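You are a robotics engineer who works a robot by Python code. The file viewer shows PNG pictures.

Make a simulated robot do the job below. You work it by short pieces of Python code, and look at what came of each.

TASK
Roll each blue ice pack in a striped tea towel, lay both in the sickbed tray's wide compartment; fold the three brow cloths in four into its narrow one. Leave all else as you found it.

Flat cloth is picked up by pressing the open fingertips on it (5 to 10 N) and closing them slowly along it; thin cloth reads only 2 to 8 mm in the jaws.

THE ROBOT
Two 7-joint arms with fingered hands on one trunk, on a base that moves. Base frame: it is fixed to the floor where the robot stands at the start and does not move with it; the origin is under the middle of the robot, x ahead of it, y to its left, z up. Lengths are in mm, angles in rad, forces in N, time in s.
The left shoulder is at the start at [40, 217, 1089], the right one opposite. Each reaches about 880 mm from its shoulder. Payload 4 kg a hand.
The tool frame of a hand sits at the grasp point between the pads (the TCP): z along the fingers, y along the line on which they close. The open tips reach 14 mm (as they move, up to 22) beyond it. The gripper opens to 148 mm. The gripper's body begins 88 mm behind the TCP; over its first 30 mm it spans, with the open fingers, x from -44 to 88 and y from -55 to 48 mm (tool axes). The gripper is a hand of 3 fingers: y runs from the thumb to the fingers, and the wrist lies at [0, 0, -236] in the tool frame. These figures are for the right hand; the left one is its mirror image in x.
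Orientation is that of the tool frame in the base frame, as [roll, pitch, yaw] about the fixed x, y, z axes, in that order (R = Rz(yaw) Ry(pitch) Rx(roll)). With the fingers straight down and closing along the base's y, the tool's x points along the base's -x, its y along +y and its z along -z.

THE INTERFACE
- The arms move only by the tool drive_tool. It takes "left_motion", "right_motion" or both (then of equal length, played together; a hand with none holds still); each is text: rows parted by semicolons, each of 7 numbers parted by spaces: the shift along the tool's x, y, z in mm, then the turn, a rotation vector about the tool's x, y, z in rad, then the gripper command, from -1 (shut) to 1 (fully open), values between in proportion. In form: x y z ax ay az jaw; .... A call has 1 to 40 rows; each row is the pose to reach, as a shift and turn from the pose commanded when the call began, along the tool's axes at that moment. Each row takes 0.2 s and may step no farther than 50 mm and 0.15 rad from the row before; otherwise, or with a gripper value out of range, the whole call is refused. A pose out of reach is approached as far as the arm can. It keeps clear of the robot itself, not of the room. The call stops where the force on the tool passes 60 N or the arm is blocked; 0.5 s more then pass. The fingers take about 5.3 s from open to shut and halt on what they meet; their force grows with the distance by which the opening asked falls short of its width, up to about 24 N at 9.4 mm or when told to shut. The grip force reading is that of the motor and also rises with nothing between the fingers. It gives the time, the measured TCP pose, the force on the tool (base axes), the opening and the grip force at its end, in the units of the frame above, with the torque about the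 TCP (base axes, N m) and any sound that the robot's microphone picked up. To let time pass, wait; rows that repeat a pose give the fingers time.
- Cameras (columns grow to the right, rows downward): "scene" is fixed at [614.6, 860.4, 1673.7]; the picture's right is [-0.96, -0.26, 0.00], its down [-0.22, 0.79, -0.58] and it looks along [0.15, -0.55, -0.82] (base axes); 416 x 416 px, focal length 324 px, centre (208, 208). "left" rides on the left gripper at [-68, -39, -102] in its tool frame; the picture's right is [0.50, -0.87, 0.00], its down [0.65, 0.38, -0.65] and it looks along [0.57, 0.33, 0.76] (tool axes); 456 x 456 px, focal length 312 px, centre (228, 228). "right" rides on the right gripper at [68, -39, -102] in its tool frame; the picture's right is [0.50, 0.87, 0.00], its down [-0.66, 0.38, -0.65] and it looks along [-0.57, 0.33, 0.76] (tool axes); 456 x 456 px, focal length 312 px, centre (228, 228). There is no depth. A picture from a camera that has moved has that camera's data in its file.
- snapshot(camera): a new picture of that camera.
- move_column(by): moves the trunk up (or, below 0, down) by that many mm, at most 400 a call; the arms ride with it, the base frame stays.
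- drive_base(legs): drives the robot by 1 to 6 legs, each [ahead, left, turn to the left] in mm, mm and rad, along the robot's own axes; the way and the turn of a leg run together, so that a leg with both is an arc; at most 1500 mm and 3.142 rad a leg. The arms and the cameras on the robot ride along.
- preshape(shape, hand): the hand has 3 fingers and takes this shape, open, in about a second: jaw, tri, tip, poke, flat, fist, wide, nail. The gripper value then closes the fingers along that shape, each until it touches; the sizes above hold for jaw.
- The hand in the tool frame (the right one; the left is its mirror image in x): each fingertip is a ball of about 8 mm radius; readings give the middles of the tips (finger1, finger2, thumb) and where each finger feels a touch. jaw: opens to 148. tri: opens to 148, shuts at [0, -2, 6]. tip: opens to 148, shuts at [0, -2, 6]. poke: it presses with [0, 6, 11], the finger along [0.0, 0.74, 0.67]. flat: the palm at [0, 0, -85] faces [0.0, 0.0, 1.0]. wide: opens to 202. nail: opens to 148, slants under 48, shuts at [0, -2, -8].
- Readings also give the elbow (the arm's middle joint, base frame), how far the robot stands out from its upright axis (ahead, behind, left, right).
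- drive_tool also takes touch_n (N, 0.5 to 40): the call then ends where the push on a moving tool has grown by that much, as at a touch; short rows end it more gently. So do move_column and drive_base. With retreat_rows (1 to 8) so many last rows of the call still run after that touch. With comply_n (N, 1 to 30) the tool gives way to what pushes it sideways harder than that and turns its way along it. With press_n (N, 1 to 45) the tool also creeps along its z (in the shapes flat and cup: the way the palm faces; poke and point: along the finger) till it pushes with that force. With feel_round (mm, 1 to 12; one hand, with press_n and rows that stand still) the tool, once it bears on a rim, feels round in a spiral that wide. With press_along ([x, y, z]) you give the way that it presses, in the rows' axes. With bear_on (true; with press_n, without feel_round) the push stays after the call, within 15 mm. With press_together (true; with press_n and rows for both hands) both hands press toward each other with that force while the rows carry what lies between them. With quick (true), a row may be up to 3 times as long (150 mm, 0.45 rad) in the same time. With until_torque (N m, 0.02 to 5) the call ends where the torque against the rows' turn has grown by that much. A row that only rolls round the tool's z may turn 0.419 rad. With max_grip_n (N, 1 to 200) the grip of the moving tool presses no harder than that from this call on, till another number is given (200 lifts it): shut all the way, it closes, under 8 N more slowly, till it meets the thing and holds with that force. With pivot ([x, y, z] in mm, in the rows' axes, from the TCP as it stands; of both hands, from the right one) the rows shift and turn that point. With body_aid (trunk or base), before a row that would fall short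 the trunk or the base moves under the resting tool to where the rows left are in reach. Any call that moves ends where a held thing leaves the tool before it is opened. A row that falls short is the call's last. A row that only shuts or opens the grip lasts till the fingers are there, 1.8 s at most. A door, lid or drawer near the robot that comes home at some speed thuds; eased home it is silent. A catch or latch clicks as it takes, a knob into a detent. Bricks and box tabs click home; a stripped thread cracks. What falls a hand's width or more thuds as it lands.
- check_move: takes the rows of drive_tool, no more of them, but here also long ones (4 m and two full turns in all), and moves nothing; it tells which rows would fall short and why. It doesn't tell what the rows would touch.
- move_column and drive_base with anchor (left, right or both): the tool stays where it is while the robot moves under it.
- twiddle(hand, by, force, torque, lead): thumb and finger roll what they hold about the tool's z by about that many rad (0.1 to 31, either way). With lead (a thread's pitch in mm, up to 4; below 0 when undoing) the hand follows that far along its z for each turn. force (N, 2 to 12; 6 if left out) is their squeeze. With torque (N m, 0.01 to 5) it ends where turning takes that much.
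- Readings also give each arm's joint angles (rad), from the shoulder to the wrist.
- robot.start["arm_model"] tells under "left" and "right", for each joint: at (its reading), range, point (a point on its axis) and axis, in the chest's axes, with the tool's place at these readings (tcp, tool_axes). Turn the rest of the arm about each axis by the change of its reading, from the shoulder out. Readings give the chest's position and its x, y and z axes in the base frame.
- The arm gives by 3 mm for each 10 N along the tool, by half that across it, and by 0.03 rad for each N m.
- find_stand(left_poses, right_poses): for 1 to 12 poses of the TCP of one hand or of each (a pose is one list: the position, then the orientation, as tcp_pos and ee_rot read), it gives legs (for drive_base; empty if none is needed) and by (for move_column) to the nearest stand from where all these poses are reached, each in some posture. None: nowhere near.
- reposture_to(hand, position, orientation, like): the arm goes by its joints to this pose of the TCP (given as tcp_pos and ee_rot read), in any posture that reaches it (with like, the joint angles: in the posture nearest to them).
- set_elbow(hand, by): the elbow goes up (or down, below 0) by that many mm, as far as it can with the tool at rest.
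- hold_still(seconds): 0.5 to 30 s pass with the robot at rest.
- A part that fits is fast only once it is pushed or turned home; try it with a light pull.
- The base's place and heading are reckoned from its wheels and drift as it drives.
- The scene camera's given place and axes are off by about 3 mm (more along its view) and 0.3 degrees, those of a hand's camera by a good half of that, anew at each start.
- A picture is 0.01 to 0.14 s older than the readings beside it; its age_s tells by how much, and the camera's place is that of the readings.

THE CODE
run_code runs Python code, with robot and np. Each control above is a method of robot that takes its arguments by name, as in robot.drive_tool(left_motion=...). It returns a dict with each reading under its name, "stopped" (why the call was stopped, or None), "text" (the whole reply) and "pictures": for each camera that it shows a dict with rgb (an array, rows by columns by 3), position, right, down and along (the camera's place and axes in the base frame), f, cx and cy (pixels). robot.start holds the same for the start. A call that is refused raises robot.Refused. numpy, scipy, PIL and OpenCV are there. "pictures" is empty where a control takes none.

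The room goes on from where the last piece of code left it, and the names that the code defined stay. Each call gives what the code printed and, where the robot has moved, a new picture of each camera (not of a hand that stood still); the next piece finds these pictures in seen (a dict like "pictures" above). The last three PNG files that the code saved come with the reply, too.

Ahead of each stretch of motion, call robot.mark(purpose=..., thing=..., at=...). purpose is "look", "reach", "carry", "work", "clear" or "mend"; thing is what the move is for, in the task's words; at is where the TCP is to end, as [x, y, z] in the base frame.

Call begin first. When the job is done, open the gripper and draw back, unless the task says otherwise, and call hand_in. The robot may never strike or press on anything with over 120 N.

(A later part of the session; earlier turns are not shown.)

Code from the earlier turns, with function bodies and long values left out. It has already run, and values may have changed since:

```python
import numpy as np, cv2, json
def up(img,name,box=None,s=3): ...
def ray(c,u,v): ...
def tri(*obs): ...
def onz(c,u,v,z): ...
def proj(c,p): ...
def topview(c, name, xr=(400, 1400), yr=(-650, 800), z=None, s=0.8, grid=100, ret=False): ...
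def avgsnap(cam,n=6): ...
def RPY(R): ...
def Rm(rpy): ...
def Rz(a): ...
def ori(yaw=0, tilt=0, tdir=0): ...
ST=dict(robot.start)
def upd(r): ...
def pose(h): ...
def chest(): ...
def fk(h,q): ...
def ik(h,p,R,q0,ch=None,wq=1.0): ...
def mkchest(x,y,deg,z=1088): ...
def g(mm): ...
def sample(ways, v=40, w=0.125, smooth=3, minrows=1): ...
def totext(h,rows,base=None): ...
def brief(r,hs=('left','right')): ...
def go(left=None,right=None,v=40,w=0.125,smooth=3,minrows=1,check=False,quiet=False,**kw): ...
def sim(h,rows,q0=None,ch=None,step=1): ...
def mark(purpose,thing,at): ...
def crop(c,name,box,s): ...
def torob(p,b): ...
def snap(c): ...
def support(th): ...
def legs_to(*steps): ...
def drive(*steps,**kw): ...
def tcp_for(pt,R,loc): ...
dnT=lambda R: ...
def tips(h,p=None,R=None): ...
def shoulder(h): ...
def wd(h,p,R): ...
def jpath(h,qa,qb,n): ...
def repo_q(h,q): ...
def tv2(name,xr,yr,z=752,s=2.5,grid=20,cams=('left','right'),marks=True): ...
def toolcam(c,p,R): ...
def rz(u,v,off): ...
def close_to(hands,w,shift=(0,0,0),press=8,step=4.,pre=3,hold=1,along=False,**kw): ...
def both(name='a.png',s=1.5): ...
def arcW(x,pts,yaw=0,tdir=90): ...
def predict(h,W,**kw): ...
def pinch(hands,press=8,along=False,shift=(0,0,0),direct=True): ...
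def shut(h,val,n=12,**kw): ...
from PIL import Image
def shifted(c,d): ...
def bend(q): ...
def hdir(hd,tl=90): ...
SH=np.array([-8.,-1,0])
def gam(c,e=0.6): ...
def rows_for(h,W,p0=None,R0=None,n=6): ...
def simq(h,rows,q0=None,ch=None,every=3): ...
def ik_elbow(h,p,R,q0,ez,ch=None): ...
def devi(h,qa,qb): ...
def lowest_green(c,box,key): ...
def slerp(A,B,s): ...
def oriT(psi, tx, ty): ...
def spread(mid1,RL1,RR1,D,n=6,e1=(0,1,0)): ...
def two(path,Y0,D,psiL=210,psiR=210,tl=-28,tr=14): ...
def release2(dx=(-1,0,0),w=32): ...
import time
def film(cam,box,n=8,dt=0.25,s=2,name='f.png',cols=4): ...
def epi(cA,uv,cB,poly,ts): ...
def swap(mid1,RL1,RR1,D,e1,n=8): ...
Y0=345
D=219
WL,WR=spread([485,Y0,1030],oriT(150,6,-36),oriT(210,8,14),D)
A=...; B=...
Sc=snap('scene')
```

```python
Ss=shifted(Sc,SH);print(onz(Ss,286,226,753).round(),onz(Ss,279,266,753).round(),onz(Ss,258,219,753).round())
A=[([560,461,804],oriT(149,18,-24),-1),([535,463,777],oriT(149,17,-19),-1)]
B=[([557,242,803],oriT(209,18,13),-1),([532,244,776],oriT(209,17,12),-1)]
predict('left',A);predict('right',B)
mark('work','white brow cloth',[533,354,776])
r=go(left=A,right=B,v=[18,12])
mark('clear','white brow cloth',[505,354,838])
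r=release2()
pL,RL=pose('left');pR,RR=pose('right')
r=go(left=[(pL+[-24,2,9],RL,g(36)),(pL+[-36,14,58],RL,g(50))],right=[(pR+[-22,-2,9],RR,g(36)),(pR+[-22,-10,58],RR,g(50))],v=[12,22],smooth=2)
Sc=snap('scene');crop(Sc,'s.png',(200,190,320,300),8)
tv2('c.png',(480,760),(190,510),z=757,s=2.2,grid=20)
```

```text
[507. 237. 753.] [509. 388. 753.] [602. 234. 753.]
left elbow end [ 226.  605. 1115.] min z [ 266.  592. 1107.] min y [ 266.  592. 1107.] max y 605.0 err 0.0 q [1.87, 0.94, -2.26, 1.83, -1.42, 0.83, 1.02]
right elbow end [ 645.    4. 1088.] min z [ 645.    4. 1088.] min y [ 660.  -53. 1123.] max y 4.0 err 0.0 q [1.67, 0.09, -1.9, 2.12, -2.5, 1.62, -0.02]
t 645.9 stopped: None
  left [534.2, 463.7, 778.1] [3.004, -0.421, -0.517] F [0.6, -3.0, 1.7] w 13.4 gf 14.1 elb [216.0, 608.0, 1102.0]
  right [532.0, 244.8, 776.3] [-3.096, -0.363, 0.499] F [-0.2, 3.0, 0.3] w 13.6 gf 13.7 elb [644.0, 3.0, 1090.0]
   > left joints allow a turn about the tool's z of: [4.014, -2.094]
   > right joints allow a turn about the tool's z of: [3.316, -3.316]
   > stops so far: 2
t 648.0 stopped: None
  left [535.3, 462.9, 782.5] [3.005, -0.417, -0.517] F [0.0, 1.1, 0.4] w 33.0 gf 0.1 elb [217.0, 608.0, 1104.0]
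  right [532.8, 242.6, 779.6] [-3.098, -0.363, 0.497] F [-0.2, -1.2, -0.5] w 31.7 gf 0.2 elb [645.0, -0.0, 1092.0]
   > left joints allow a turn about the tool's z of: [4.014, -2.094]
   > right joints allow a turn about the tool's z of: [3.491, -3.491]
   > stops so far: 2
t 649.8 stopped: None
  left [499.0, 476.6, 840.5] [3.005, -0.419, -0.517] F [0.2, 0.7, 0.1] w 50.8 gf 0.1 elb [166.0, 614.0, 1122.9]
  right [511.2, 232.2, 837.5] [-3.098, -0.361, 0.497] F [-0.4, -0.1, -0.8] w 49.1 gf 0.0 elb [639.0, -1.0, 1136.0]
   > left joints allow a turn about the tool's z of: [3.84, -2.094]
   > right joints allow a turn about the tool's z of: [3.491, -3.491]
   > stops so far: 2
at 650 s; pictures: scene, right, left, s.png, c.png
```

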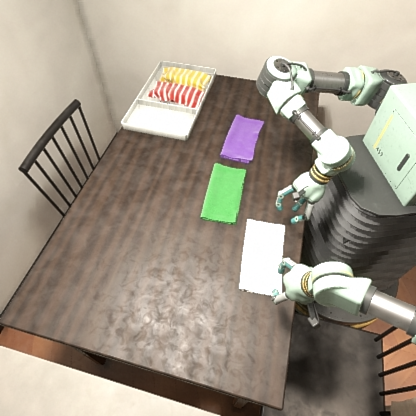

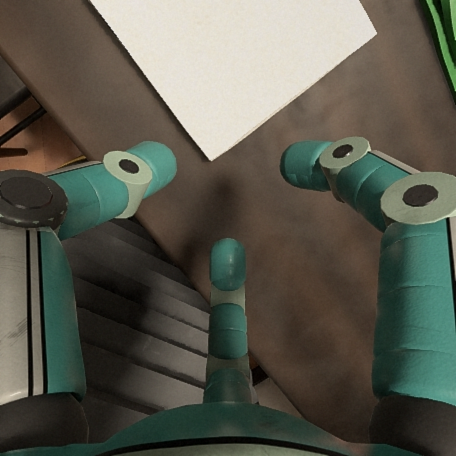

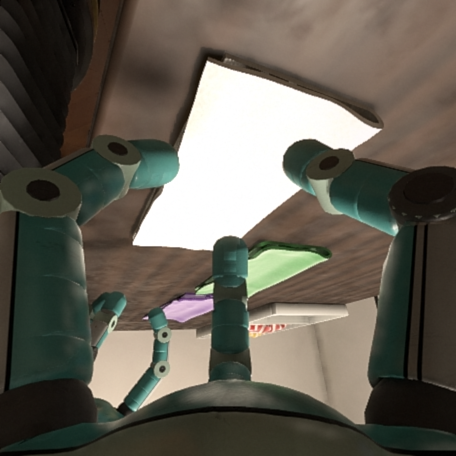

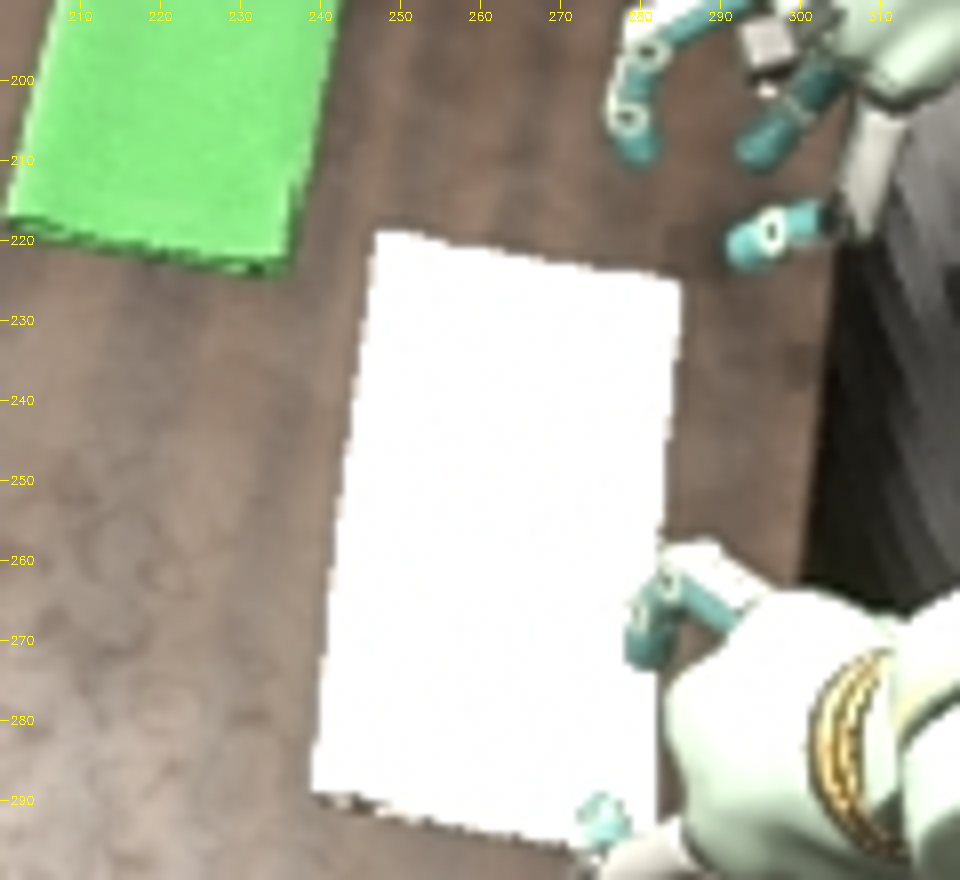

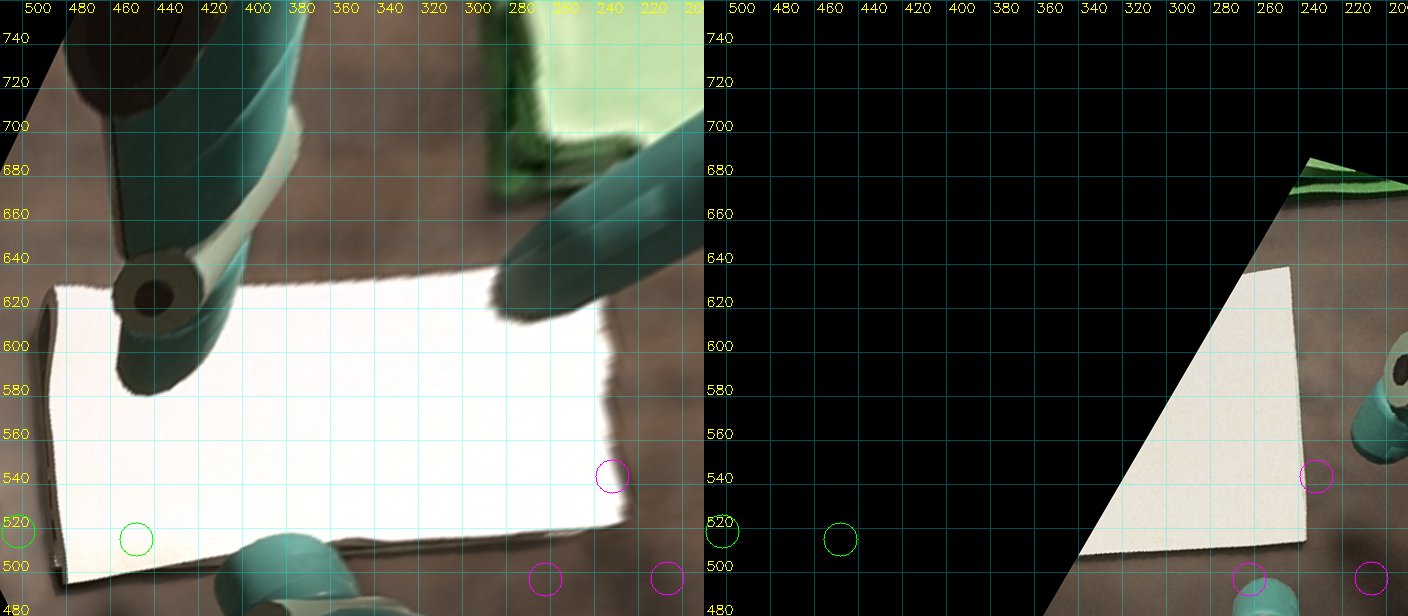

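```python
R1=avgsnap('right',2);L1=avgsnap('left',2);Sc=avgsnap('scene',6);Ss=shifted(Sc,SH)
topview(Ss,'c.png',xr=(470,850),yr=(-300,520),z=757,s=1.5,grid=50)
crop(gam(L1,.9),'l.png',(120,30,400,270),4)
print(onz(R1,210,160,757).round(),onz(R1,377,34,762).round())
print(onz(L1,208-2,59+4,757).round(),onz(L1,381-2,127+4,762).round(),onz(L1,133-2,245+4,757).round())
```

```text
[514. 237. 757.] [636. 245. 762.]
[495. 478. 757.] [623. 486. 762.] [524. 214. 757.]
at 650 s; pictures: c.png, l.png
```

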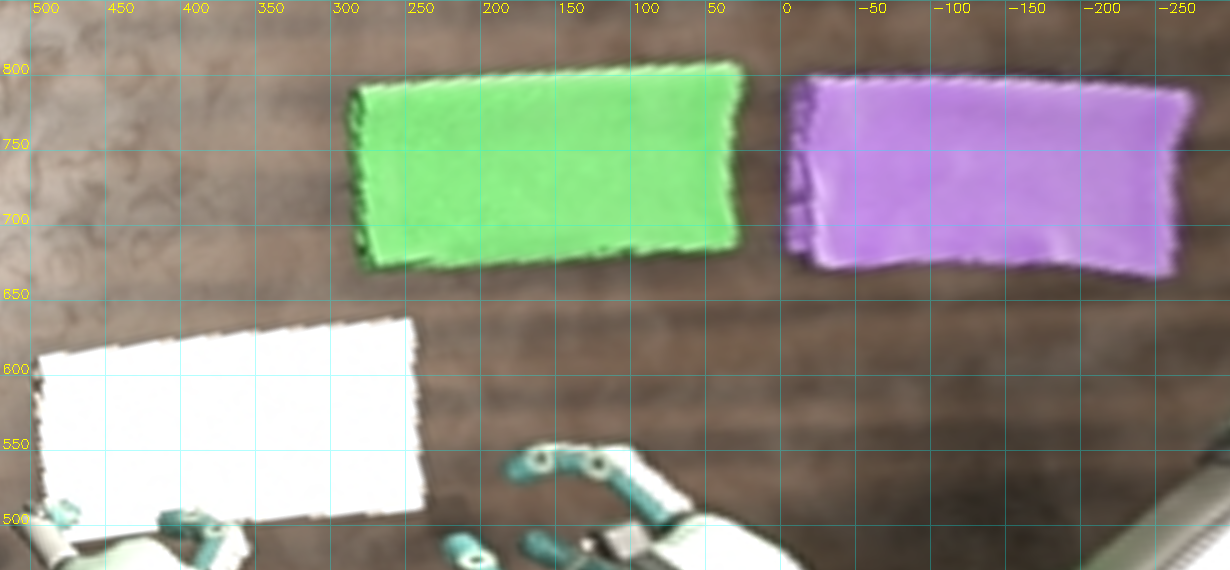

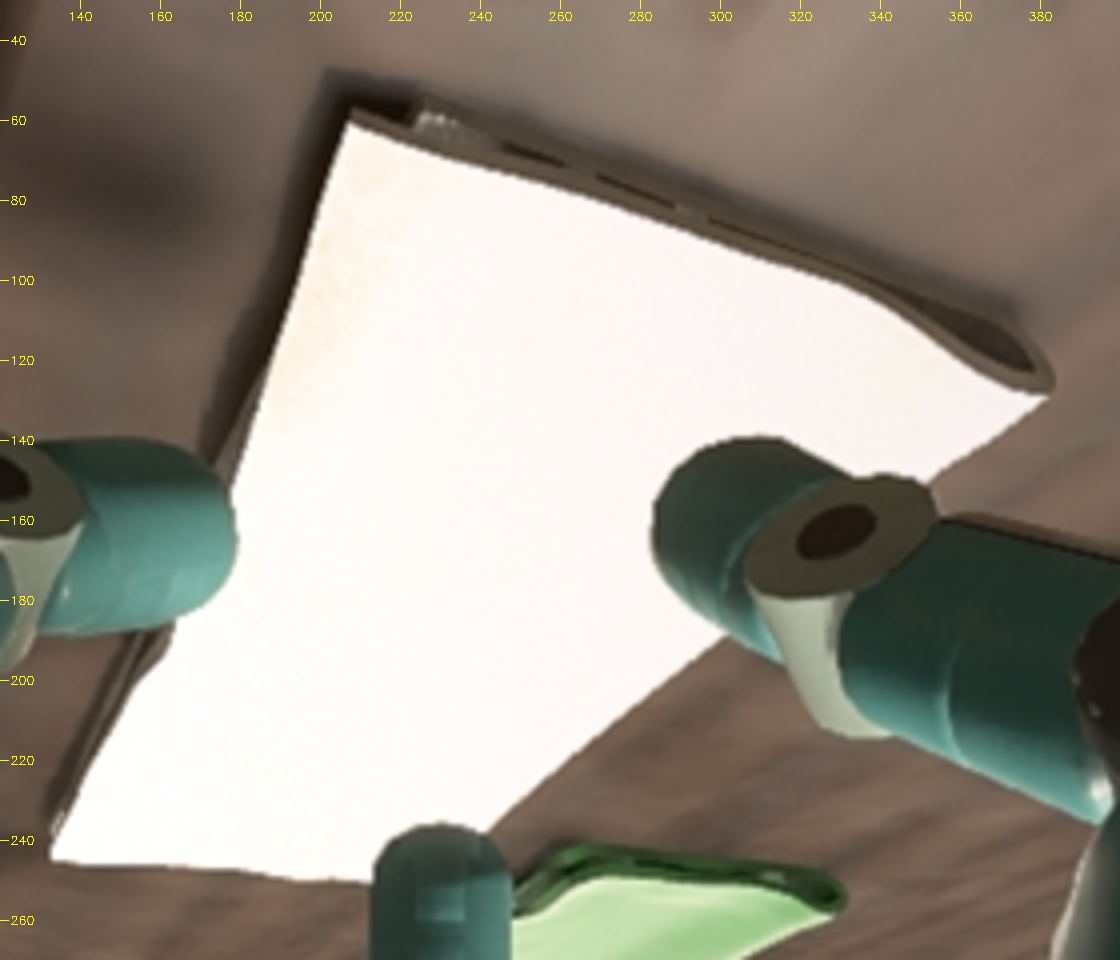

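```python
RP=ori(184,0,0);P=np.array([567,353,775.])
pL,RL=pose('left')
WR=[([552,320,830],ori(192,7,35),g(66)),(P+[0,0,22],RP,g(66)),(P,RP,g(66))]
WL=[([455,515,850],RL,g(50)),([440,528,852],RL,g(50)),([436,530,852],RL,g(50))]
predict('right',WR);predict('left',WL)
mark('reach','white brow cloth',P)
r=go(left=WL,right=WR,v=[32,24,10],smooth=2)
if not r['stopped']:
    mark('work','white brow cloth',P)
    r=close_to(['right'],0,pre=4,hold=3,press=8,step=4,max_grip_n=16)
    print(ST['right_fingertips'])
L2=snap('left');crop(gam(L2,1.3),'l.png',(100,30,400,300),3.5)
Sc=snap('scene');crop(gam(Sc,1.5),'s.png',(220,200,310,310),8)
```

```text
right elbow end [ 602.   79. 1053.] min z [ 602.   79. 1053.] min y [6.390e+02 1.000e+00 1.131e+03] max y 79.0 err 0.0 q [1.56, -0.14, -1.74, 1.25, -2.04, 1.69, -0.35]
left elbow end [  93.  616. 1106.] min z [  93.  616. 1106.] min y [ 162.  615. 1121.] max y 617.0 err 0.0 q [2.09, 1.3, -2.19, 1.92, -1.53, 1.28, 0.72]
t 651.9 stopped: None
  left [435.9, 529.9, 851.8] [3.007, -0.417, -0.517] F [0.2, 0.7, 0.6] w 50.8 gf 0.1 elb [90.0, 616.1, 1104.0]
  right [567.0, 353.1, 775.3] [3.14, 0.002, 0.07] F [-0.1, 0.3, 0.8] w 65.3 gf 0.0 elb [603.0, 76.0, 1059.0]
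   > left joints allow a turn about the tool's z of: [3.665, -2.269]
   > right joints allow a turn about the tool's z of: [3.665, -2.618]
   > stops so far: 2
t 661.3 stopped: None
  right [567.4, 353.6, 767.6] [-3.14, 0.002, 0.07] F [0.0, -0.1, 8.4] w 22.0 gf 16.5 elb [603.0, 77.0, 1054.0]
   > right joints allow a turn about the tool's z of: [3.665, -2.618]
   > stops so far: 2
[[10.3, 5.6, 3.1], [-11.1, 5.8, 3.4], [-0.6, -14.5, 4.2]]
at 661 s; pictures: scene, right, left, l.png, s.png
```

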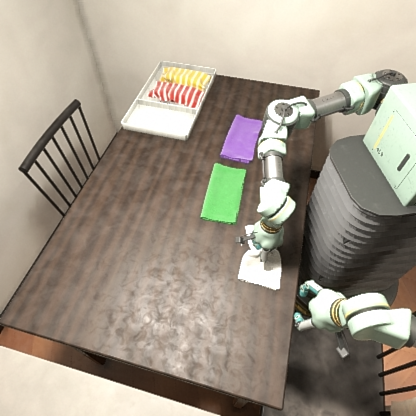

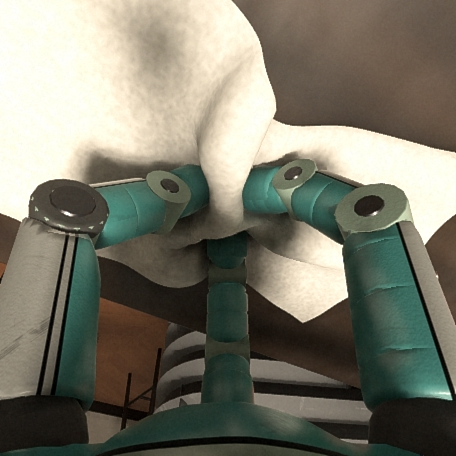

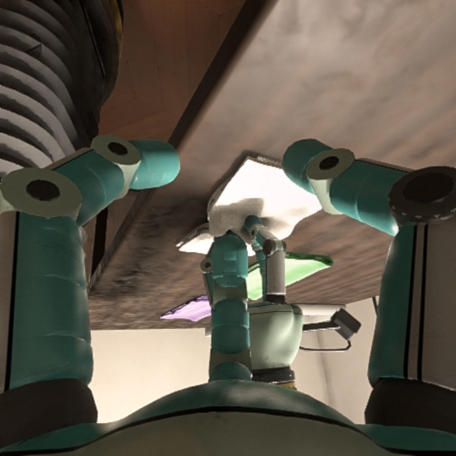

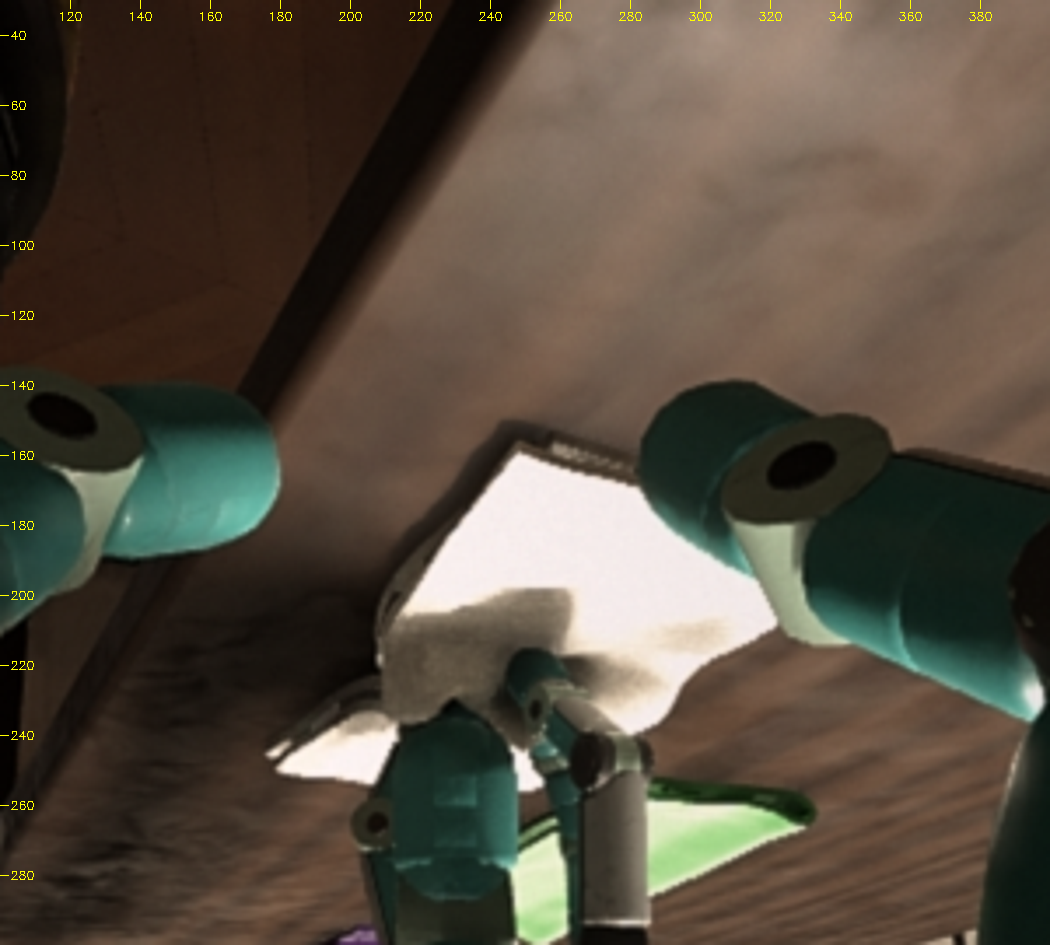

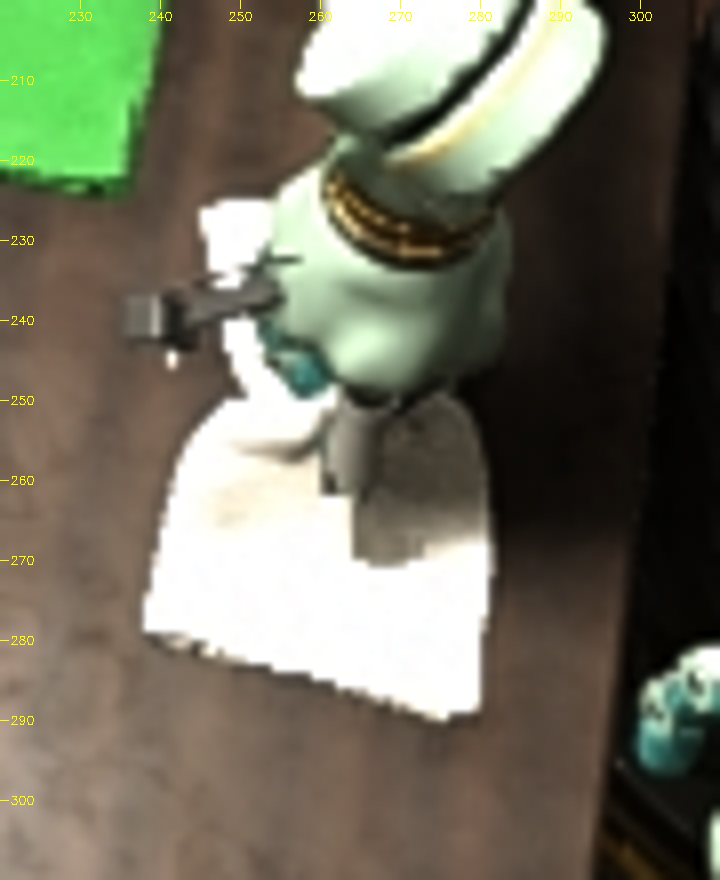

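```python
mark('work','white brow cloth',[567,353,905])
r=go(right=[([567,353,810],RP,-1),([567,353,905],RP,-1)],v=[12,20],smooth=2)
time.sleep(1)
L2=snap('left');crop(gam(L2,1.0),'l.png',(130,130,400,400),3.5)
Sc=snap('scene');crop(gam(Sc,1.2),'s.png',(220,180,320,300),8)
```

```text
t 663.9 stopped: None
  right [565.8, 353.5, 902.8] [3.14, 0.002, 0.068] F [0.6, 0.1, -0.7] w 22.0 gf 16.0 elb [594.0, 72.0, 1147.0]
   > right joints allow a turn about the tool's z of: [3.84, -2.443]
   > stops so far: 2
at 665 s; pictures: scene, right, l.png, s.png
```

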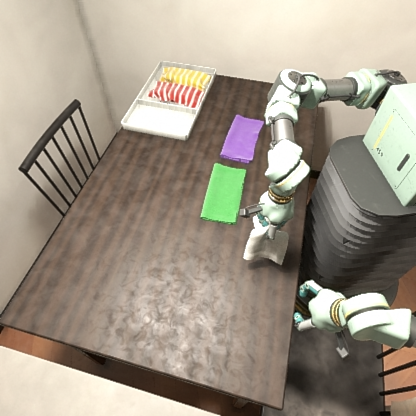

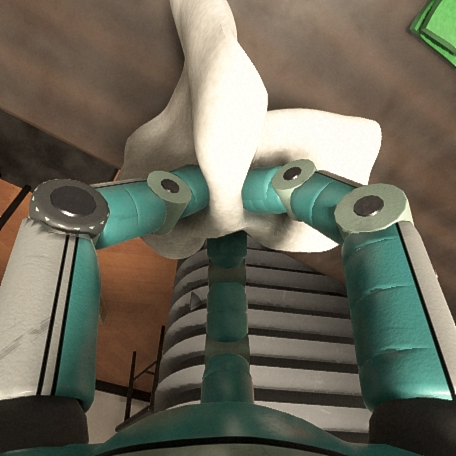

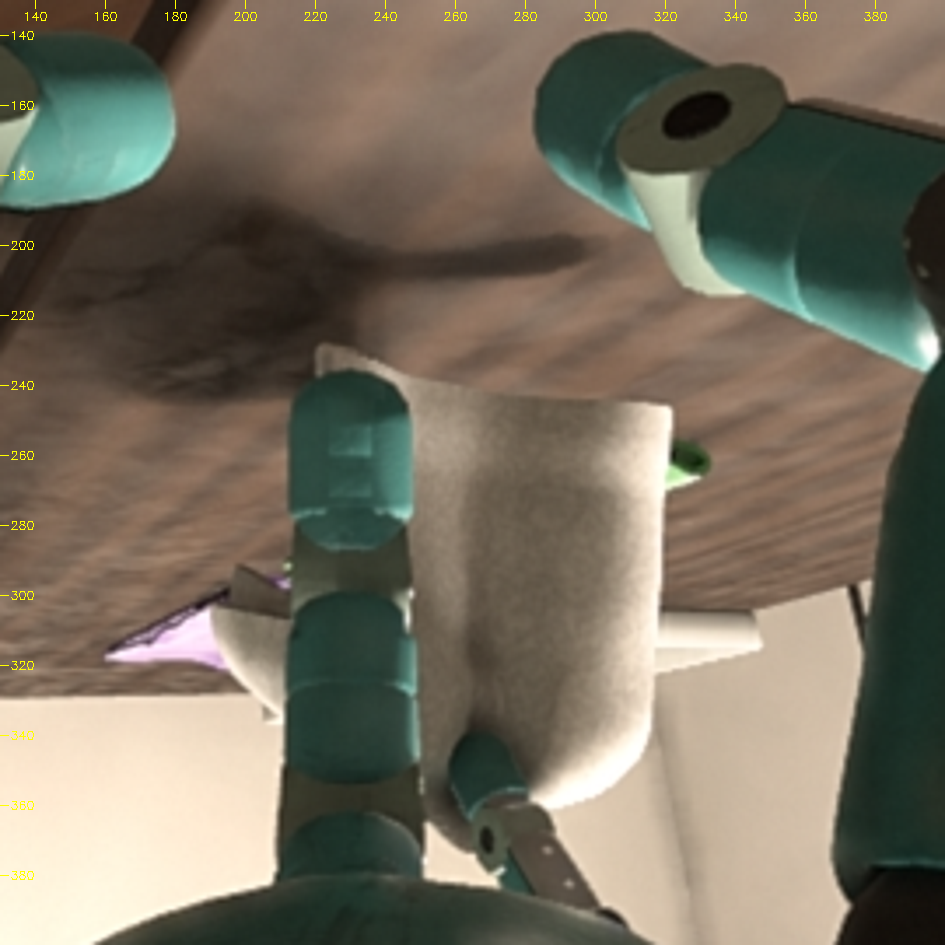

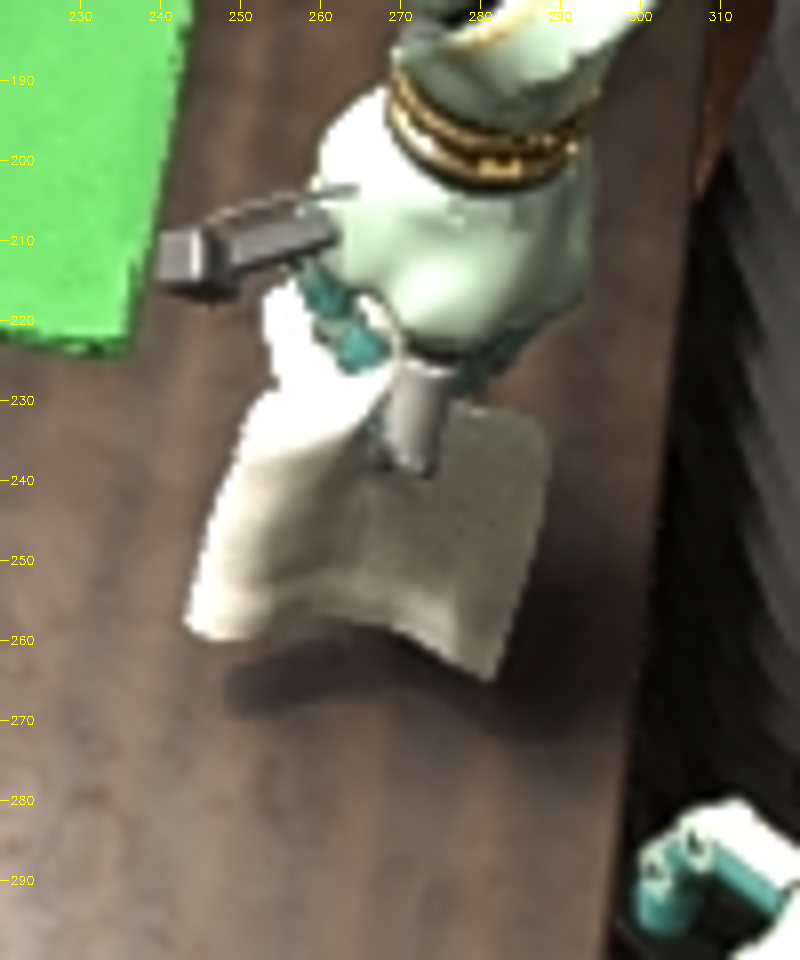

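```python
W=[([640,250,925],ori(205,5,20),-1),([830,-60,925],ori(270,12,5),-1)]
q=simq('right',rows_for('right',W),every=5)
P,R=np.array(W[-1][0],float),W[-1][1]
for x,y,th in [(180,44-294*s,24) for s in np.linspace(0,1,8)[1:]]+[(180,-250,t) for t in np.linspace(24,90,14)[1:]]+[(220,-250,90),(262,-250,90)]:
    ch=mkchest(x,y,th,1061);q,e,pts=ik('right',P,R,q,ch)
    if th in(24,90) or int(th)%3==0: print(x,round(y),round(th),round(e,1),q.round(2),pts[3].round())
T=[([1185,-152,885],ori(270,28,0)),([1110,-152,778],ori(270,28,0)),([1000,-100,860],ori(250,10,0)),([743,142,772],ori(184,0,0)),([900,-60,920],ori(250,10,0)),([1060,-152,880],ori(270,20,0)),([735,-153,772],ori(178,0,0))]
simq('right',rows_for('right',T,P,R),q0=q,ch=ch,every=6);
```

```text
[584.0, 328.0, 908.0] err 0.0 [1.84, -0.05, -1.69, 1.33, -1.88, 1.82, -0.52] elbow [609.0, 49.0, 1153.0]
[672.0, 198.0, 925.0] err 0.0 [1.93, 0.33, -1.77, 1.64, -1.89, 1.76, -1.04] elbow [651.0, -85.0, 1179.0]
[751.0, 69.0, 925.0] err 0.0 [2.01, 0.64, -1.92, 1.74, -1.91, 1.7, -1.73] elbow [648.0, -202.0, 1184.0]
[830.0, -60.0, 925.0] err 0.0 [2.09, 0.9, -2.07, 1.63, -1.92, 1.63, -2.54] elbow [622.0, -293.0, 1173.0]
180 2 24 0.0 [ 2.05  0.8  -2.04  1.59 -1.91  1.62 -2.49] [ 632. -300. 1177.]
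180 -40 24 0.0 [ 2.02  0.7  -2.02  1.53 -1.89  1.61 -2.44] [ 642. -306. 1179.]
180 -82 24 0.0 [ 1.99  0.59 -2.    1.45 -1.88  1.61 -2.41] [ 650. -310. 1180.]
180 -124 24 0.0 [ 1.96  0.49 -1.98  1.36 -1.86  1.62 -2.4 ] [ 653. -311. 1179.]
180 -166 24 0.0 [ 1.93  0.38 -1.96  1.24 -1.85  1.63 -2.41] [ 652. -311. 1175.]
180 -208 24 0.0 [ 1.9   0.25 -1.96  1.08 -1.83  1.65 -2.45] [ 646. -309. 1170.]
180 -250 24 0.0 [ 1.87  0.12 -1.95  0.89 -1.81  1.68 -2.52] [ 634. -302. 1160.]
180 -250 39 0.0 [ 1.97  0.55 -2.02  1.3  -1.89  1.67 -2.27] [ 691. -328. 1176.]
180 -250 54 0.0 [ 2.13  0.95 -2.13  1.59 -2.    1.74 -2.17] [ 730. -338. 1171.]
180 -250 70 0.0 [ 2.44  1.38 -2.28  1.79 -2.29  2.05 -2.27] [ 756. -340. 1119.]
180 -250 85 0.0 [ 1.99  1.82 -1.55  1.91 -2.83  2.62 -2.73] [ 755. -316. 1037.]
180 -250 90 0.0 [ 1.86  1.95 -1.41  1.93 -2.83  2.63 -2.77] [ 747. -314. 1034.]
220 -250 90 0.0 [ 1.87  1.96 -1.4   2.08 -2.83  2.7  -2.68] [ 786. -315. 1033.]
262 -250 90 0.0 [ 1.88  1.94 -1.4   2.22 -2.83  2.79 -2.59] [ 830. -311. 1034.]
[860.0, -68.0, 922.0] err 0.0 [1.86, 1.98, -1.4, 2.16, -2.83, 2.71, -2.64] elbow [826.0, -323.0, 1032.0]
[1037.0, -114.0, 902.0] err 0.0 [1.89, 2.04, -1.48, 1.65, -2.83, 2.23, -2.89] elbow [819.0, -339.0, 1020.0]
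[1166.0, -152.0, 858.0] err 0.0 [1.76, 1.95, -1.59, 1.11, -2.5, 1.57, -2.85] elbow [829.0, -314.0, 1040.0]
[1028.0, -113.0, 840.0] err 0.0 [1.74, 2.04, -1.6, 1.58, -2.51, 1.93, -2.41] elbow [818.0, -344.0, 1036.0]
[893.0, 1.0, 823.0] err 0.0 [1.93, 1.84, -1.83, 1.83, -2.46, 2.11, -1.47] elbow [839.0, -270.0, 1030.0]
[764.0, 122.0, 779.0] err 0.0 [1.89, 1.46, -2.08, 1.86, -2.1, 1.67, -0.27] elbow [839.0, -140.0, 1069.0]
[830.0, 30.0, 854.0] err 0.0 [1.93, 1.74, -1.78, 1.98, -2.45, 2.23, -1.28] elbow [844.0, -238.0, 1044.0]
[953.0, -91.0, 907.0] err 0.0 [1.61, 2.03, -1.34, 1.84, -2.56, 2.24, -2.39] elbow [818.0, -346.0, 1062.0]
[1010.0, -152.0, 863.0] err 0.0 [1.7, 2.15, -1.51, 1.74, -2.59, 2.03, -2.46] elbow [801.0, -381.0, 1040.0]
[860.0, -153.0, 814.0] err 0.0 [1.93, 2.26, -1.71, 2.18, -2.72, 2.39, -1.59] elbow [779.0, -403.0, 983.0]
[735.0, -153.0, 772.0] err 7.6 [2.18, 2.42, -1.93, 2.48, -2.83, 2.58, -0.91] elbow [741.0, -412.0, 906.0]
at 665 s; pictures: none, as the robot has not moved
```

```python
for ψ0,elz in ((250,None),):
    W=[([640,250,925],ori(200,5,20),-1),([850,-20,925],ori(250,18,10),-1)]
    q=simq('right',rows_for('right',W),every=0)
    P,R=np.array(W[-1][0],float),W[-1][1]
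    for x,y,th in [(186,44-224*s,24) for s in np.linspace(0,1,8)[1:]]+[(186,-180,t) for t in np.linspace(24,60,10)[1:]]:
        ch=mkchest(x,y,th,1061);q,e,pts=ik('right',P,R,q,ch)
    print(round(e,1),q.round(2),pts[3].round())
    T=[([1185,-152,885],ori(270,42,0)),([1120,-152,785],ori(270,35,0)),([1000,-100,860],ori(250,10,0)),([743,142,772],ori(184,0,0)),([743,142,910],ori(184,0,0)),([1070,-152,880],ori(270,22,0)),([985,-152,790],ori(270,12,0)),([735,-153,772],ori(178,0,0)),([735,-153,910],ori(178,0,0))]
    p0,R0=P,R
    for t in T:
        q=simq('right',rows_for('right',[t],p0,R0),q0=q,ch=ch,every=0);p0,R0=np.array(t[0],float),t[1];q,e,pts=ik('right',p0,R0,q,ch);print(t[0],round(e,1),q.round(2),pts[3].round())
```

```text
0.0 [ 2.27  1.21 -2.2   1.8  -2.22  1.82 -1.79] [ 746. -310. 1145.]
[1185, -152, 885] 0.0 [ 1.71  1.06 -2.05  0.44 -1.82  0.95 -2.85] [ 760. -232. 1075.]
[1120, -152, 785] 0.0 [ 1.68  1.23 -2.14  0.91 -2.01  0.93 -2.44] [ 758. -293. 1061.]
[1000, -100, 860] 0.0 [ 2.01  1.2  -2.18  1.07 -1.97  1.63 -2.4 ] [ 755. -290. 1111.]
[743, 142, 772] 0.0 [ 1.65  0.78 -1.89  1.42 -1.94  1.57 -0.44] [ 739. -129. 1074.]
[743, 142, 910] 0.0 [ 1.93  0.77 -1.92  1.4  -1.89  1.85 -0.6 ] [ 730. -137. 1151.]
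[1070, -152, 880] 0.0 [ 2.09  1.25 -2.28  0.98 -2.    1.43 -2.78] [ 752. -311. 1113.]
[985, -152, 790] 0.0 [ 2.02  1.37 -2.31  1.29 -1.99  1.42 -2.58] [ 747. -348. 1085.]
[735, -153, 772] 0.0 [ 2.12  1.64 -2.29  2.18 -2.24  1.76 -0.47] [ 715. -430. 1042.]
[735, -153, 910] 0.0 [ 2.3   1.61 -1.97  2.16 -2.29  2.36 -0.79] [ 721. -419. 1062.]
at 665 s; pictures: none, as the robot has not moved
```

```python
import inspect
print(pose('right'), pose('left'))
```

```text
(array([565.8, 353.5, 902.8]), array([[ 0.9976869 ,  0.0679507 , -0.00188716],
       [ 0.06794747, -0.99768741, -0.00172487],
       [-0.002     ,  0.00159265, -0.99999673]])) (array([436. , 530. , 851.5]), array([[ 0.79481345, -0.53704947,  0.28257645],
       [-0.45191914, -0.83458105, -0.31502947],
       [ 0.40501936,  0.12268795, -0.90603918]]))
at 665 s; pictures: none, as the robot has not moved
```

```python
sc=snap('scene');Image.fromarray(np.asarray(sc['rgb']).astype(np.uint8)).resize((1040,1040),Image.BICUBIC).save('a.png')
L=snap('left');Rr=snap('right')
Image.fromarray(np.concatenate([np.asarray(L['rgb']),np.asarray(Rr['rgb'])],1).astype(np.uint8)).resize((1596,798),Image.BICUBIC).save('b.png')
topview(shifted(sc,SH),'c.png',xr=(400,1300),yr=(-650,600),z=755,s=1.0,grid=100)
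print(ST)
```

```text
9, 1060.3], 'chest axes': [[0.912, 0.4101, -0.0042], [-0.4102, 0.912, -0.0026], [0.0028, 0.0041, 1.0]], 'pictures': {'scene': {'position': array([ 614.6,  860.4, 1673.7]), 'right': array([-0.9644, -0.2645,  0.    ]), 'down': array([-0.2164,  0.7888, -0.5753]), 'along': array([ 0.1522, -0.5548, -0.818 ]), 'f': 323.8, 'cx': 208.0, 'cy': 208.0, 'age_s': 0.042, 'rgb': array([[[229, 219, 200],
        [227, 217, 197],
        [226, 216, 196],
        ...,
        [245, 232, 211],
        [246, 232, 211],
        [246, 233, 212]],

       [[226, 216, 197],
        [226, 216, 197],
        [226, 216, 197],
        ...,
        [244, 231, 210],
        [244, 231, 210],
        [245, 233, 212]],

       [[225, 216, 196],
        [226, 217, 198],
        [226, 217, 198],
        ...,
        [244, 231, 210],
        [243, 230, 209],
        [244, 231, 210]],

       ...,

       [[223, 211, 192],
        [224, 213, 193],
        [225, 212, 193],
        ...,
        [212, 186, 157],
        [212, 187, 158],
        [209, 185, 157]],

       [[223, 212, 193],
        [223, 211, 192],
        [224, 212, 193],
        ...,
        [214, 188, 160],
        [209, 184, 156],
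        [208, 184, 155]],

       [[222, 211, 192],
        [223, 211, 192],
        [225, 213, 194],
        ...,
        [214, 188, 159],
        [208, 183, 155],
        [209, 185, 157]]], shape=(416, 416, 3), dtype=uint8)}, 'right': {'position': array([ 313.9,  -14.5, 1045.9]), 'right': array([-4.981e-01,  8.671e-01, -1.000e-04]), 'down': array([0.6581, 0.3781, 0.6511]), 'along': array([ 0.5646,  0.3241, -0.759 ]), 'f': 311.6, 'cx': 228.0, 'cy': 228.0, 'age_s': 0.029, 'rgb': array([[[ 60,  41,  24],
        [ 72,  50,  34],
        [ 77,  52,  36],
        ...,
        [143,  98,  68],
        [142,  99,  69],
        [145,  98,  69]],

       [[ 73,  50,  35],
        [ 70,  47,  32],
        [ 77,  51,  36],
        ...,
        [142,  97,  67],
        [141,  95,  67],
        [145,  98,  70]],

       [[ 74,  50,  34],
        [ 67,  43,  27],
        [ 72,  47,  30],
        ...,
        [142,  97,  68],
        [141,  96,  68],
        [144,  99,  70]],

       ...,

       [[ 35,  51,  40],
        [ 30,  49,  37],
        [ 31,  49,  37],
        ...,
        [ 27,  24,  18],
        [ 27,  23,  18],
        [ 28,  25,  19]],

       [[ 30,  55,  42],
        [ 31,  54,  41],
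        [ 29,  52,  40],
        ...,
        [ 26,  25,  17],
        [ 30,  28,  21],
        [ 29,  28,  21]],

       [[ 27,  55,  41],
        [ 30,  55,  44],
        [ 29,  54,  43],
        ...,
        [ 29,  25,  19],
        [ 31,  30,  22],
        [ 34,  34,  25]]], shape=(456, 456, 3), dtype=uint8)}, 'left': {'position': array([ 398.7,  388.6, 1081. ]), 'right': array([-5.026e-01, -8.646e-01,  7.000e-04]), 'down': array([-0.6557,  0.3817,  0.6514]), 'along': array([-0.5634,  0.327 , -0.7587]), 'f': 311.6, 'cx': 228.0, 'cy': 228.0, 'age_s': 0.02, 'rgb': array([[[125, 105,  91],
        [126, 106,  92],
        [126, 106,  92],
        ...,
        [ 85,  77,  71],
        [ 66,  58,  52],
        [ 84,  76,  70]],

       [[126, 108,  93],
        [125, 107,  92],
        [125, 106,  92],
        ...,
        [ 87,  80,  73],
        [ 95,  87,  80],
        [128, 120, 113]],

       [[127, 108,  94],
        [126, 107,  93],
        [125, 106,  92],
        ...,
        [ 89,  82,  74],
        [110, 102,  95],
        [132, 123, 115]],

       ...,

       [[ 26,  31,  26],
        [ 22,  27,  22],
        [ 18,  22,  17],
        ...,
        [  8,   7,   5],
        [  8,   7,   6],
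        [  7,   7,   5]],

       [[ 22,  23,  19],
        [ 21,  22,  19],
        [ 20,  21,  18],
        ...,
        [  9,   8,   6],
        [  8,   7,   6],
        [  8,   7,   5]],

       [[ 21,  21,  18],
        [ 21,  22,  17],
        [ 21,  21,  17],
        ...,
        [  9,   8,   7],
        [ 10,   9,   7],
        [  8,   7,   5]]], shape=(456, 456, 3), dtype=uint8)}}, 'arm_model': {'left': {'at': [-0.0391, 2.00172, 0.13823, 2.1115, -1.67918, 1.71077, -1.54601], 'range': [[-1.15192, 2.96706], [-0.40143, 2.56563], [-2.56563, 2.56563], [0.03491, 2.51327], [-2.86234, 2.86234], [-2.86234, 2.86234], [-3.00197, 3.00197]], 'point': [[36.1, 144.3, 1.2], [36.1, 214.5, 1.4], [37.7, 313.9, 47.3], [71.4, 544.3, 157.2], [162.3, 520.8, 157.0], [321.8, 423.2, 130.8], [322.4, 423.4, 75.8]], 'axis': [[0.0, -1.0, -0.0019], [0.9994, 0.0001, -0.0355], [-0.0148, -0.9078, -0.4192], [0.1057, 0.4155, -0.9034], [-0.8448, 0.5168, 0.1389], [0.0191, 0.8639, 0.5033], [-0.0099, -0.0034, 0.9999]], 'slides': [False, False, False, False, False, False, False], 'tcp': [324.2, 424.0, -104.9], 'tool_axes': [[-0.9999, 0.0031, -0.0099], [0.0031, 1.0, 0.0034], [0.0099, 0.0034, -0.9999]]}, 'right': {'at': [1.66086, 0.17261, -1.36205, 1.91707, -2.17259, 2.1766, 2.5789], 'range': [[-1.15192, 2.96706], [-0.40143, 2.56563], [-2.56563, 2.56563], [0.03491, 2.51327], [-2.86234, 2.86234], [-2.86234, 2.86234], [-3.00197, 3.00197]], 'point': [[36.1, -148.5, 0.7], [36.1, -218.7, 0.5], [143.6, -237.5, 10.6], [398.8, -252.5, 40.8], [410.8, -161.8, 61.6], [374.2, 20.4, 95.5], [374.5, 20.6, 40.5]], 'axis': [[0.0, -1.0, -0.0019], [0.0934, 0.0019, -0.9956], [0.9808, -0.1719, 0.0917], [-0.1268, -0.206, 0.9703], [-0.1937, 0.9645, 0.1795], [-0.7291, 0.4655, -0.5017], [0.0043, 0.0036, -1.0]], 'slides': [False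, False, False, False, False, False, False], 'tcp': [375.3, 21.2, -140.2], 'tool_axes': [[-1.0, 0.0024, -0.0043], [0.0024, 1.0, 0.0036], [0.0043, 0.0036, -1.0]]}}, 'the trunk leant on something, up to 9 N': '', 'stops so far': 2, 'stopped in leg 2': "the robot was blocked (the scanner: something stands in the base's way); the commanded pose is now the measured one", 'the trunk leant on something, up to 6 N': '', 'stopped in leg 3': "the robot was blocked (the scanner: something stands in the base's way); the commanded pose is now the measured one", "left joints allow a turn about the tool's z of": [3.665, -2.269], "right joints allow a turn about the tool's z of": [3.84, -2.443], 'left_touch': [None, None, [4.9, 1.3, 12.1]], 'stopped in row 8 (left hand)': "the force on the tool changed by as much as was asked; the commanded pose now lies on the row's line, as far along as the tool got", 'stopped in row 6 (left hand)': 'the held thing left the tool; the commanded pose is now the measured one', 'stopped in row 5 (left hand)': "the force on the tool changed by as much as was asked; the commanded pose now lies on the row's line, as far along as the tool got", 'left hand out of reach, approached as far as the arm can': 'row 1 (row 1: the arm is stretched; short by 4.0 mm and 0.017 rad)', 'left_mean force': [0.31, 0.56, 0.47], 'right_mean force': [0.16, -0.06, 7.22], 'stopped in row 7 (left hand)': 'the held thing left the tool; the commanded pose is now the measured one', 'stopped in row 11 (left hand)': 'the held thing left the tool; the commanded pose is now the measured one', 'right_touch': [None, None, [-0.8, -58.7, -1.7]], 'right hand out of reach, approached as far as the arm can': 'row 5 (row 5: joint 2, 6 at its end (1 is at the shoulder); short by 4.0 mm and 0.017 rad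)', 'stopped in row 9 (left hand)': 'the held thing left the tool; the commanded pose is now the measured one', 'stopped in row 1 (left hand)': 'the held thing left the tool; the commanded pose is now the measured one', 'stopped in row 3 (left hand)': 'the held thing left the tool; the commanded pose is now the measured one', 'stopped in row 10 (left hand)': 'the held thing left the tool; the commanded pose is now the measured one', 'stopped in row 9 (right hand)': "the force on the tool changed by as much as was asked; the commanded pose now lies on the row's line, as far along as the tool got", 'stopped in row 8 (right hand)': "the force on the tool changed by as much as was asked; the commanded pose now lies on the row's line, as far along as the tool got", 'cut short': 'leg 2'}
at 665 s; pictures: a.png, b.png, c.png
```

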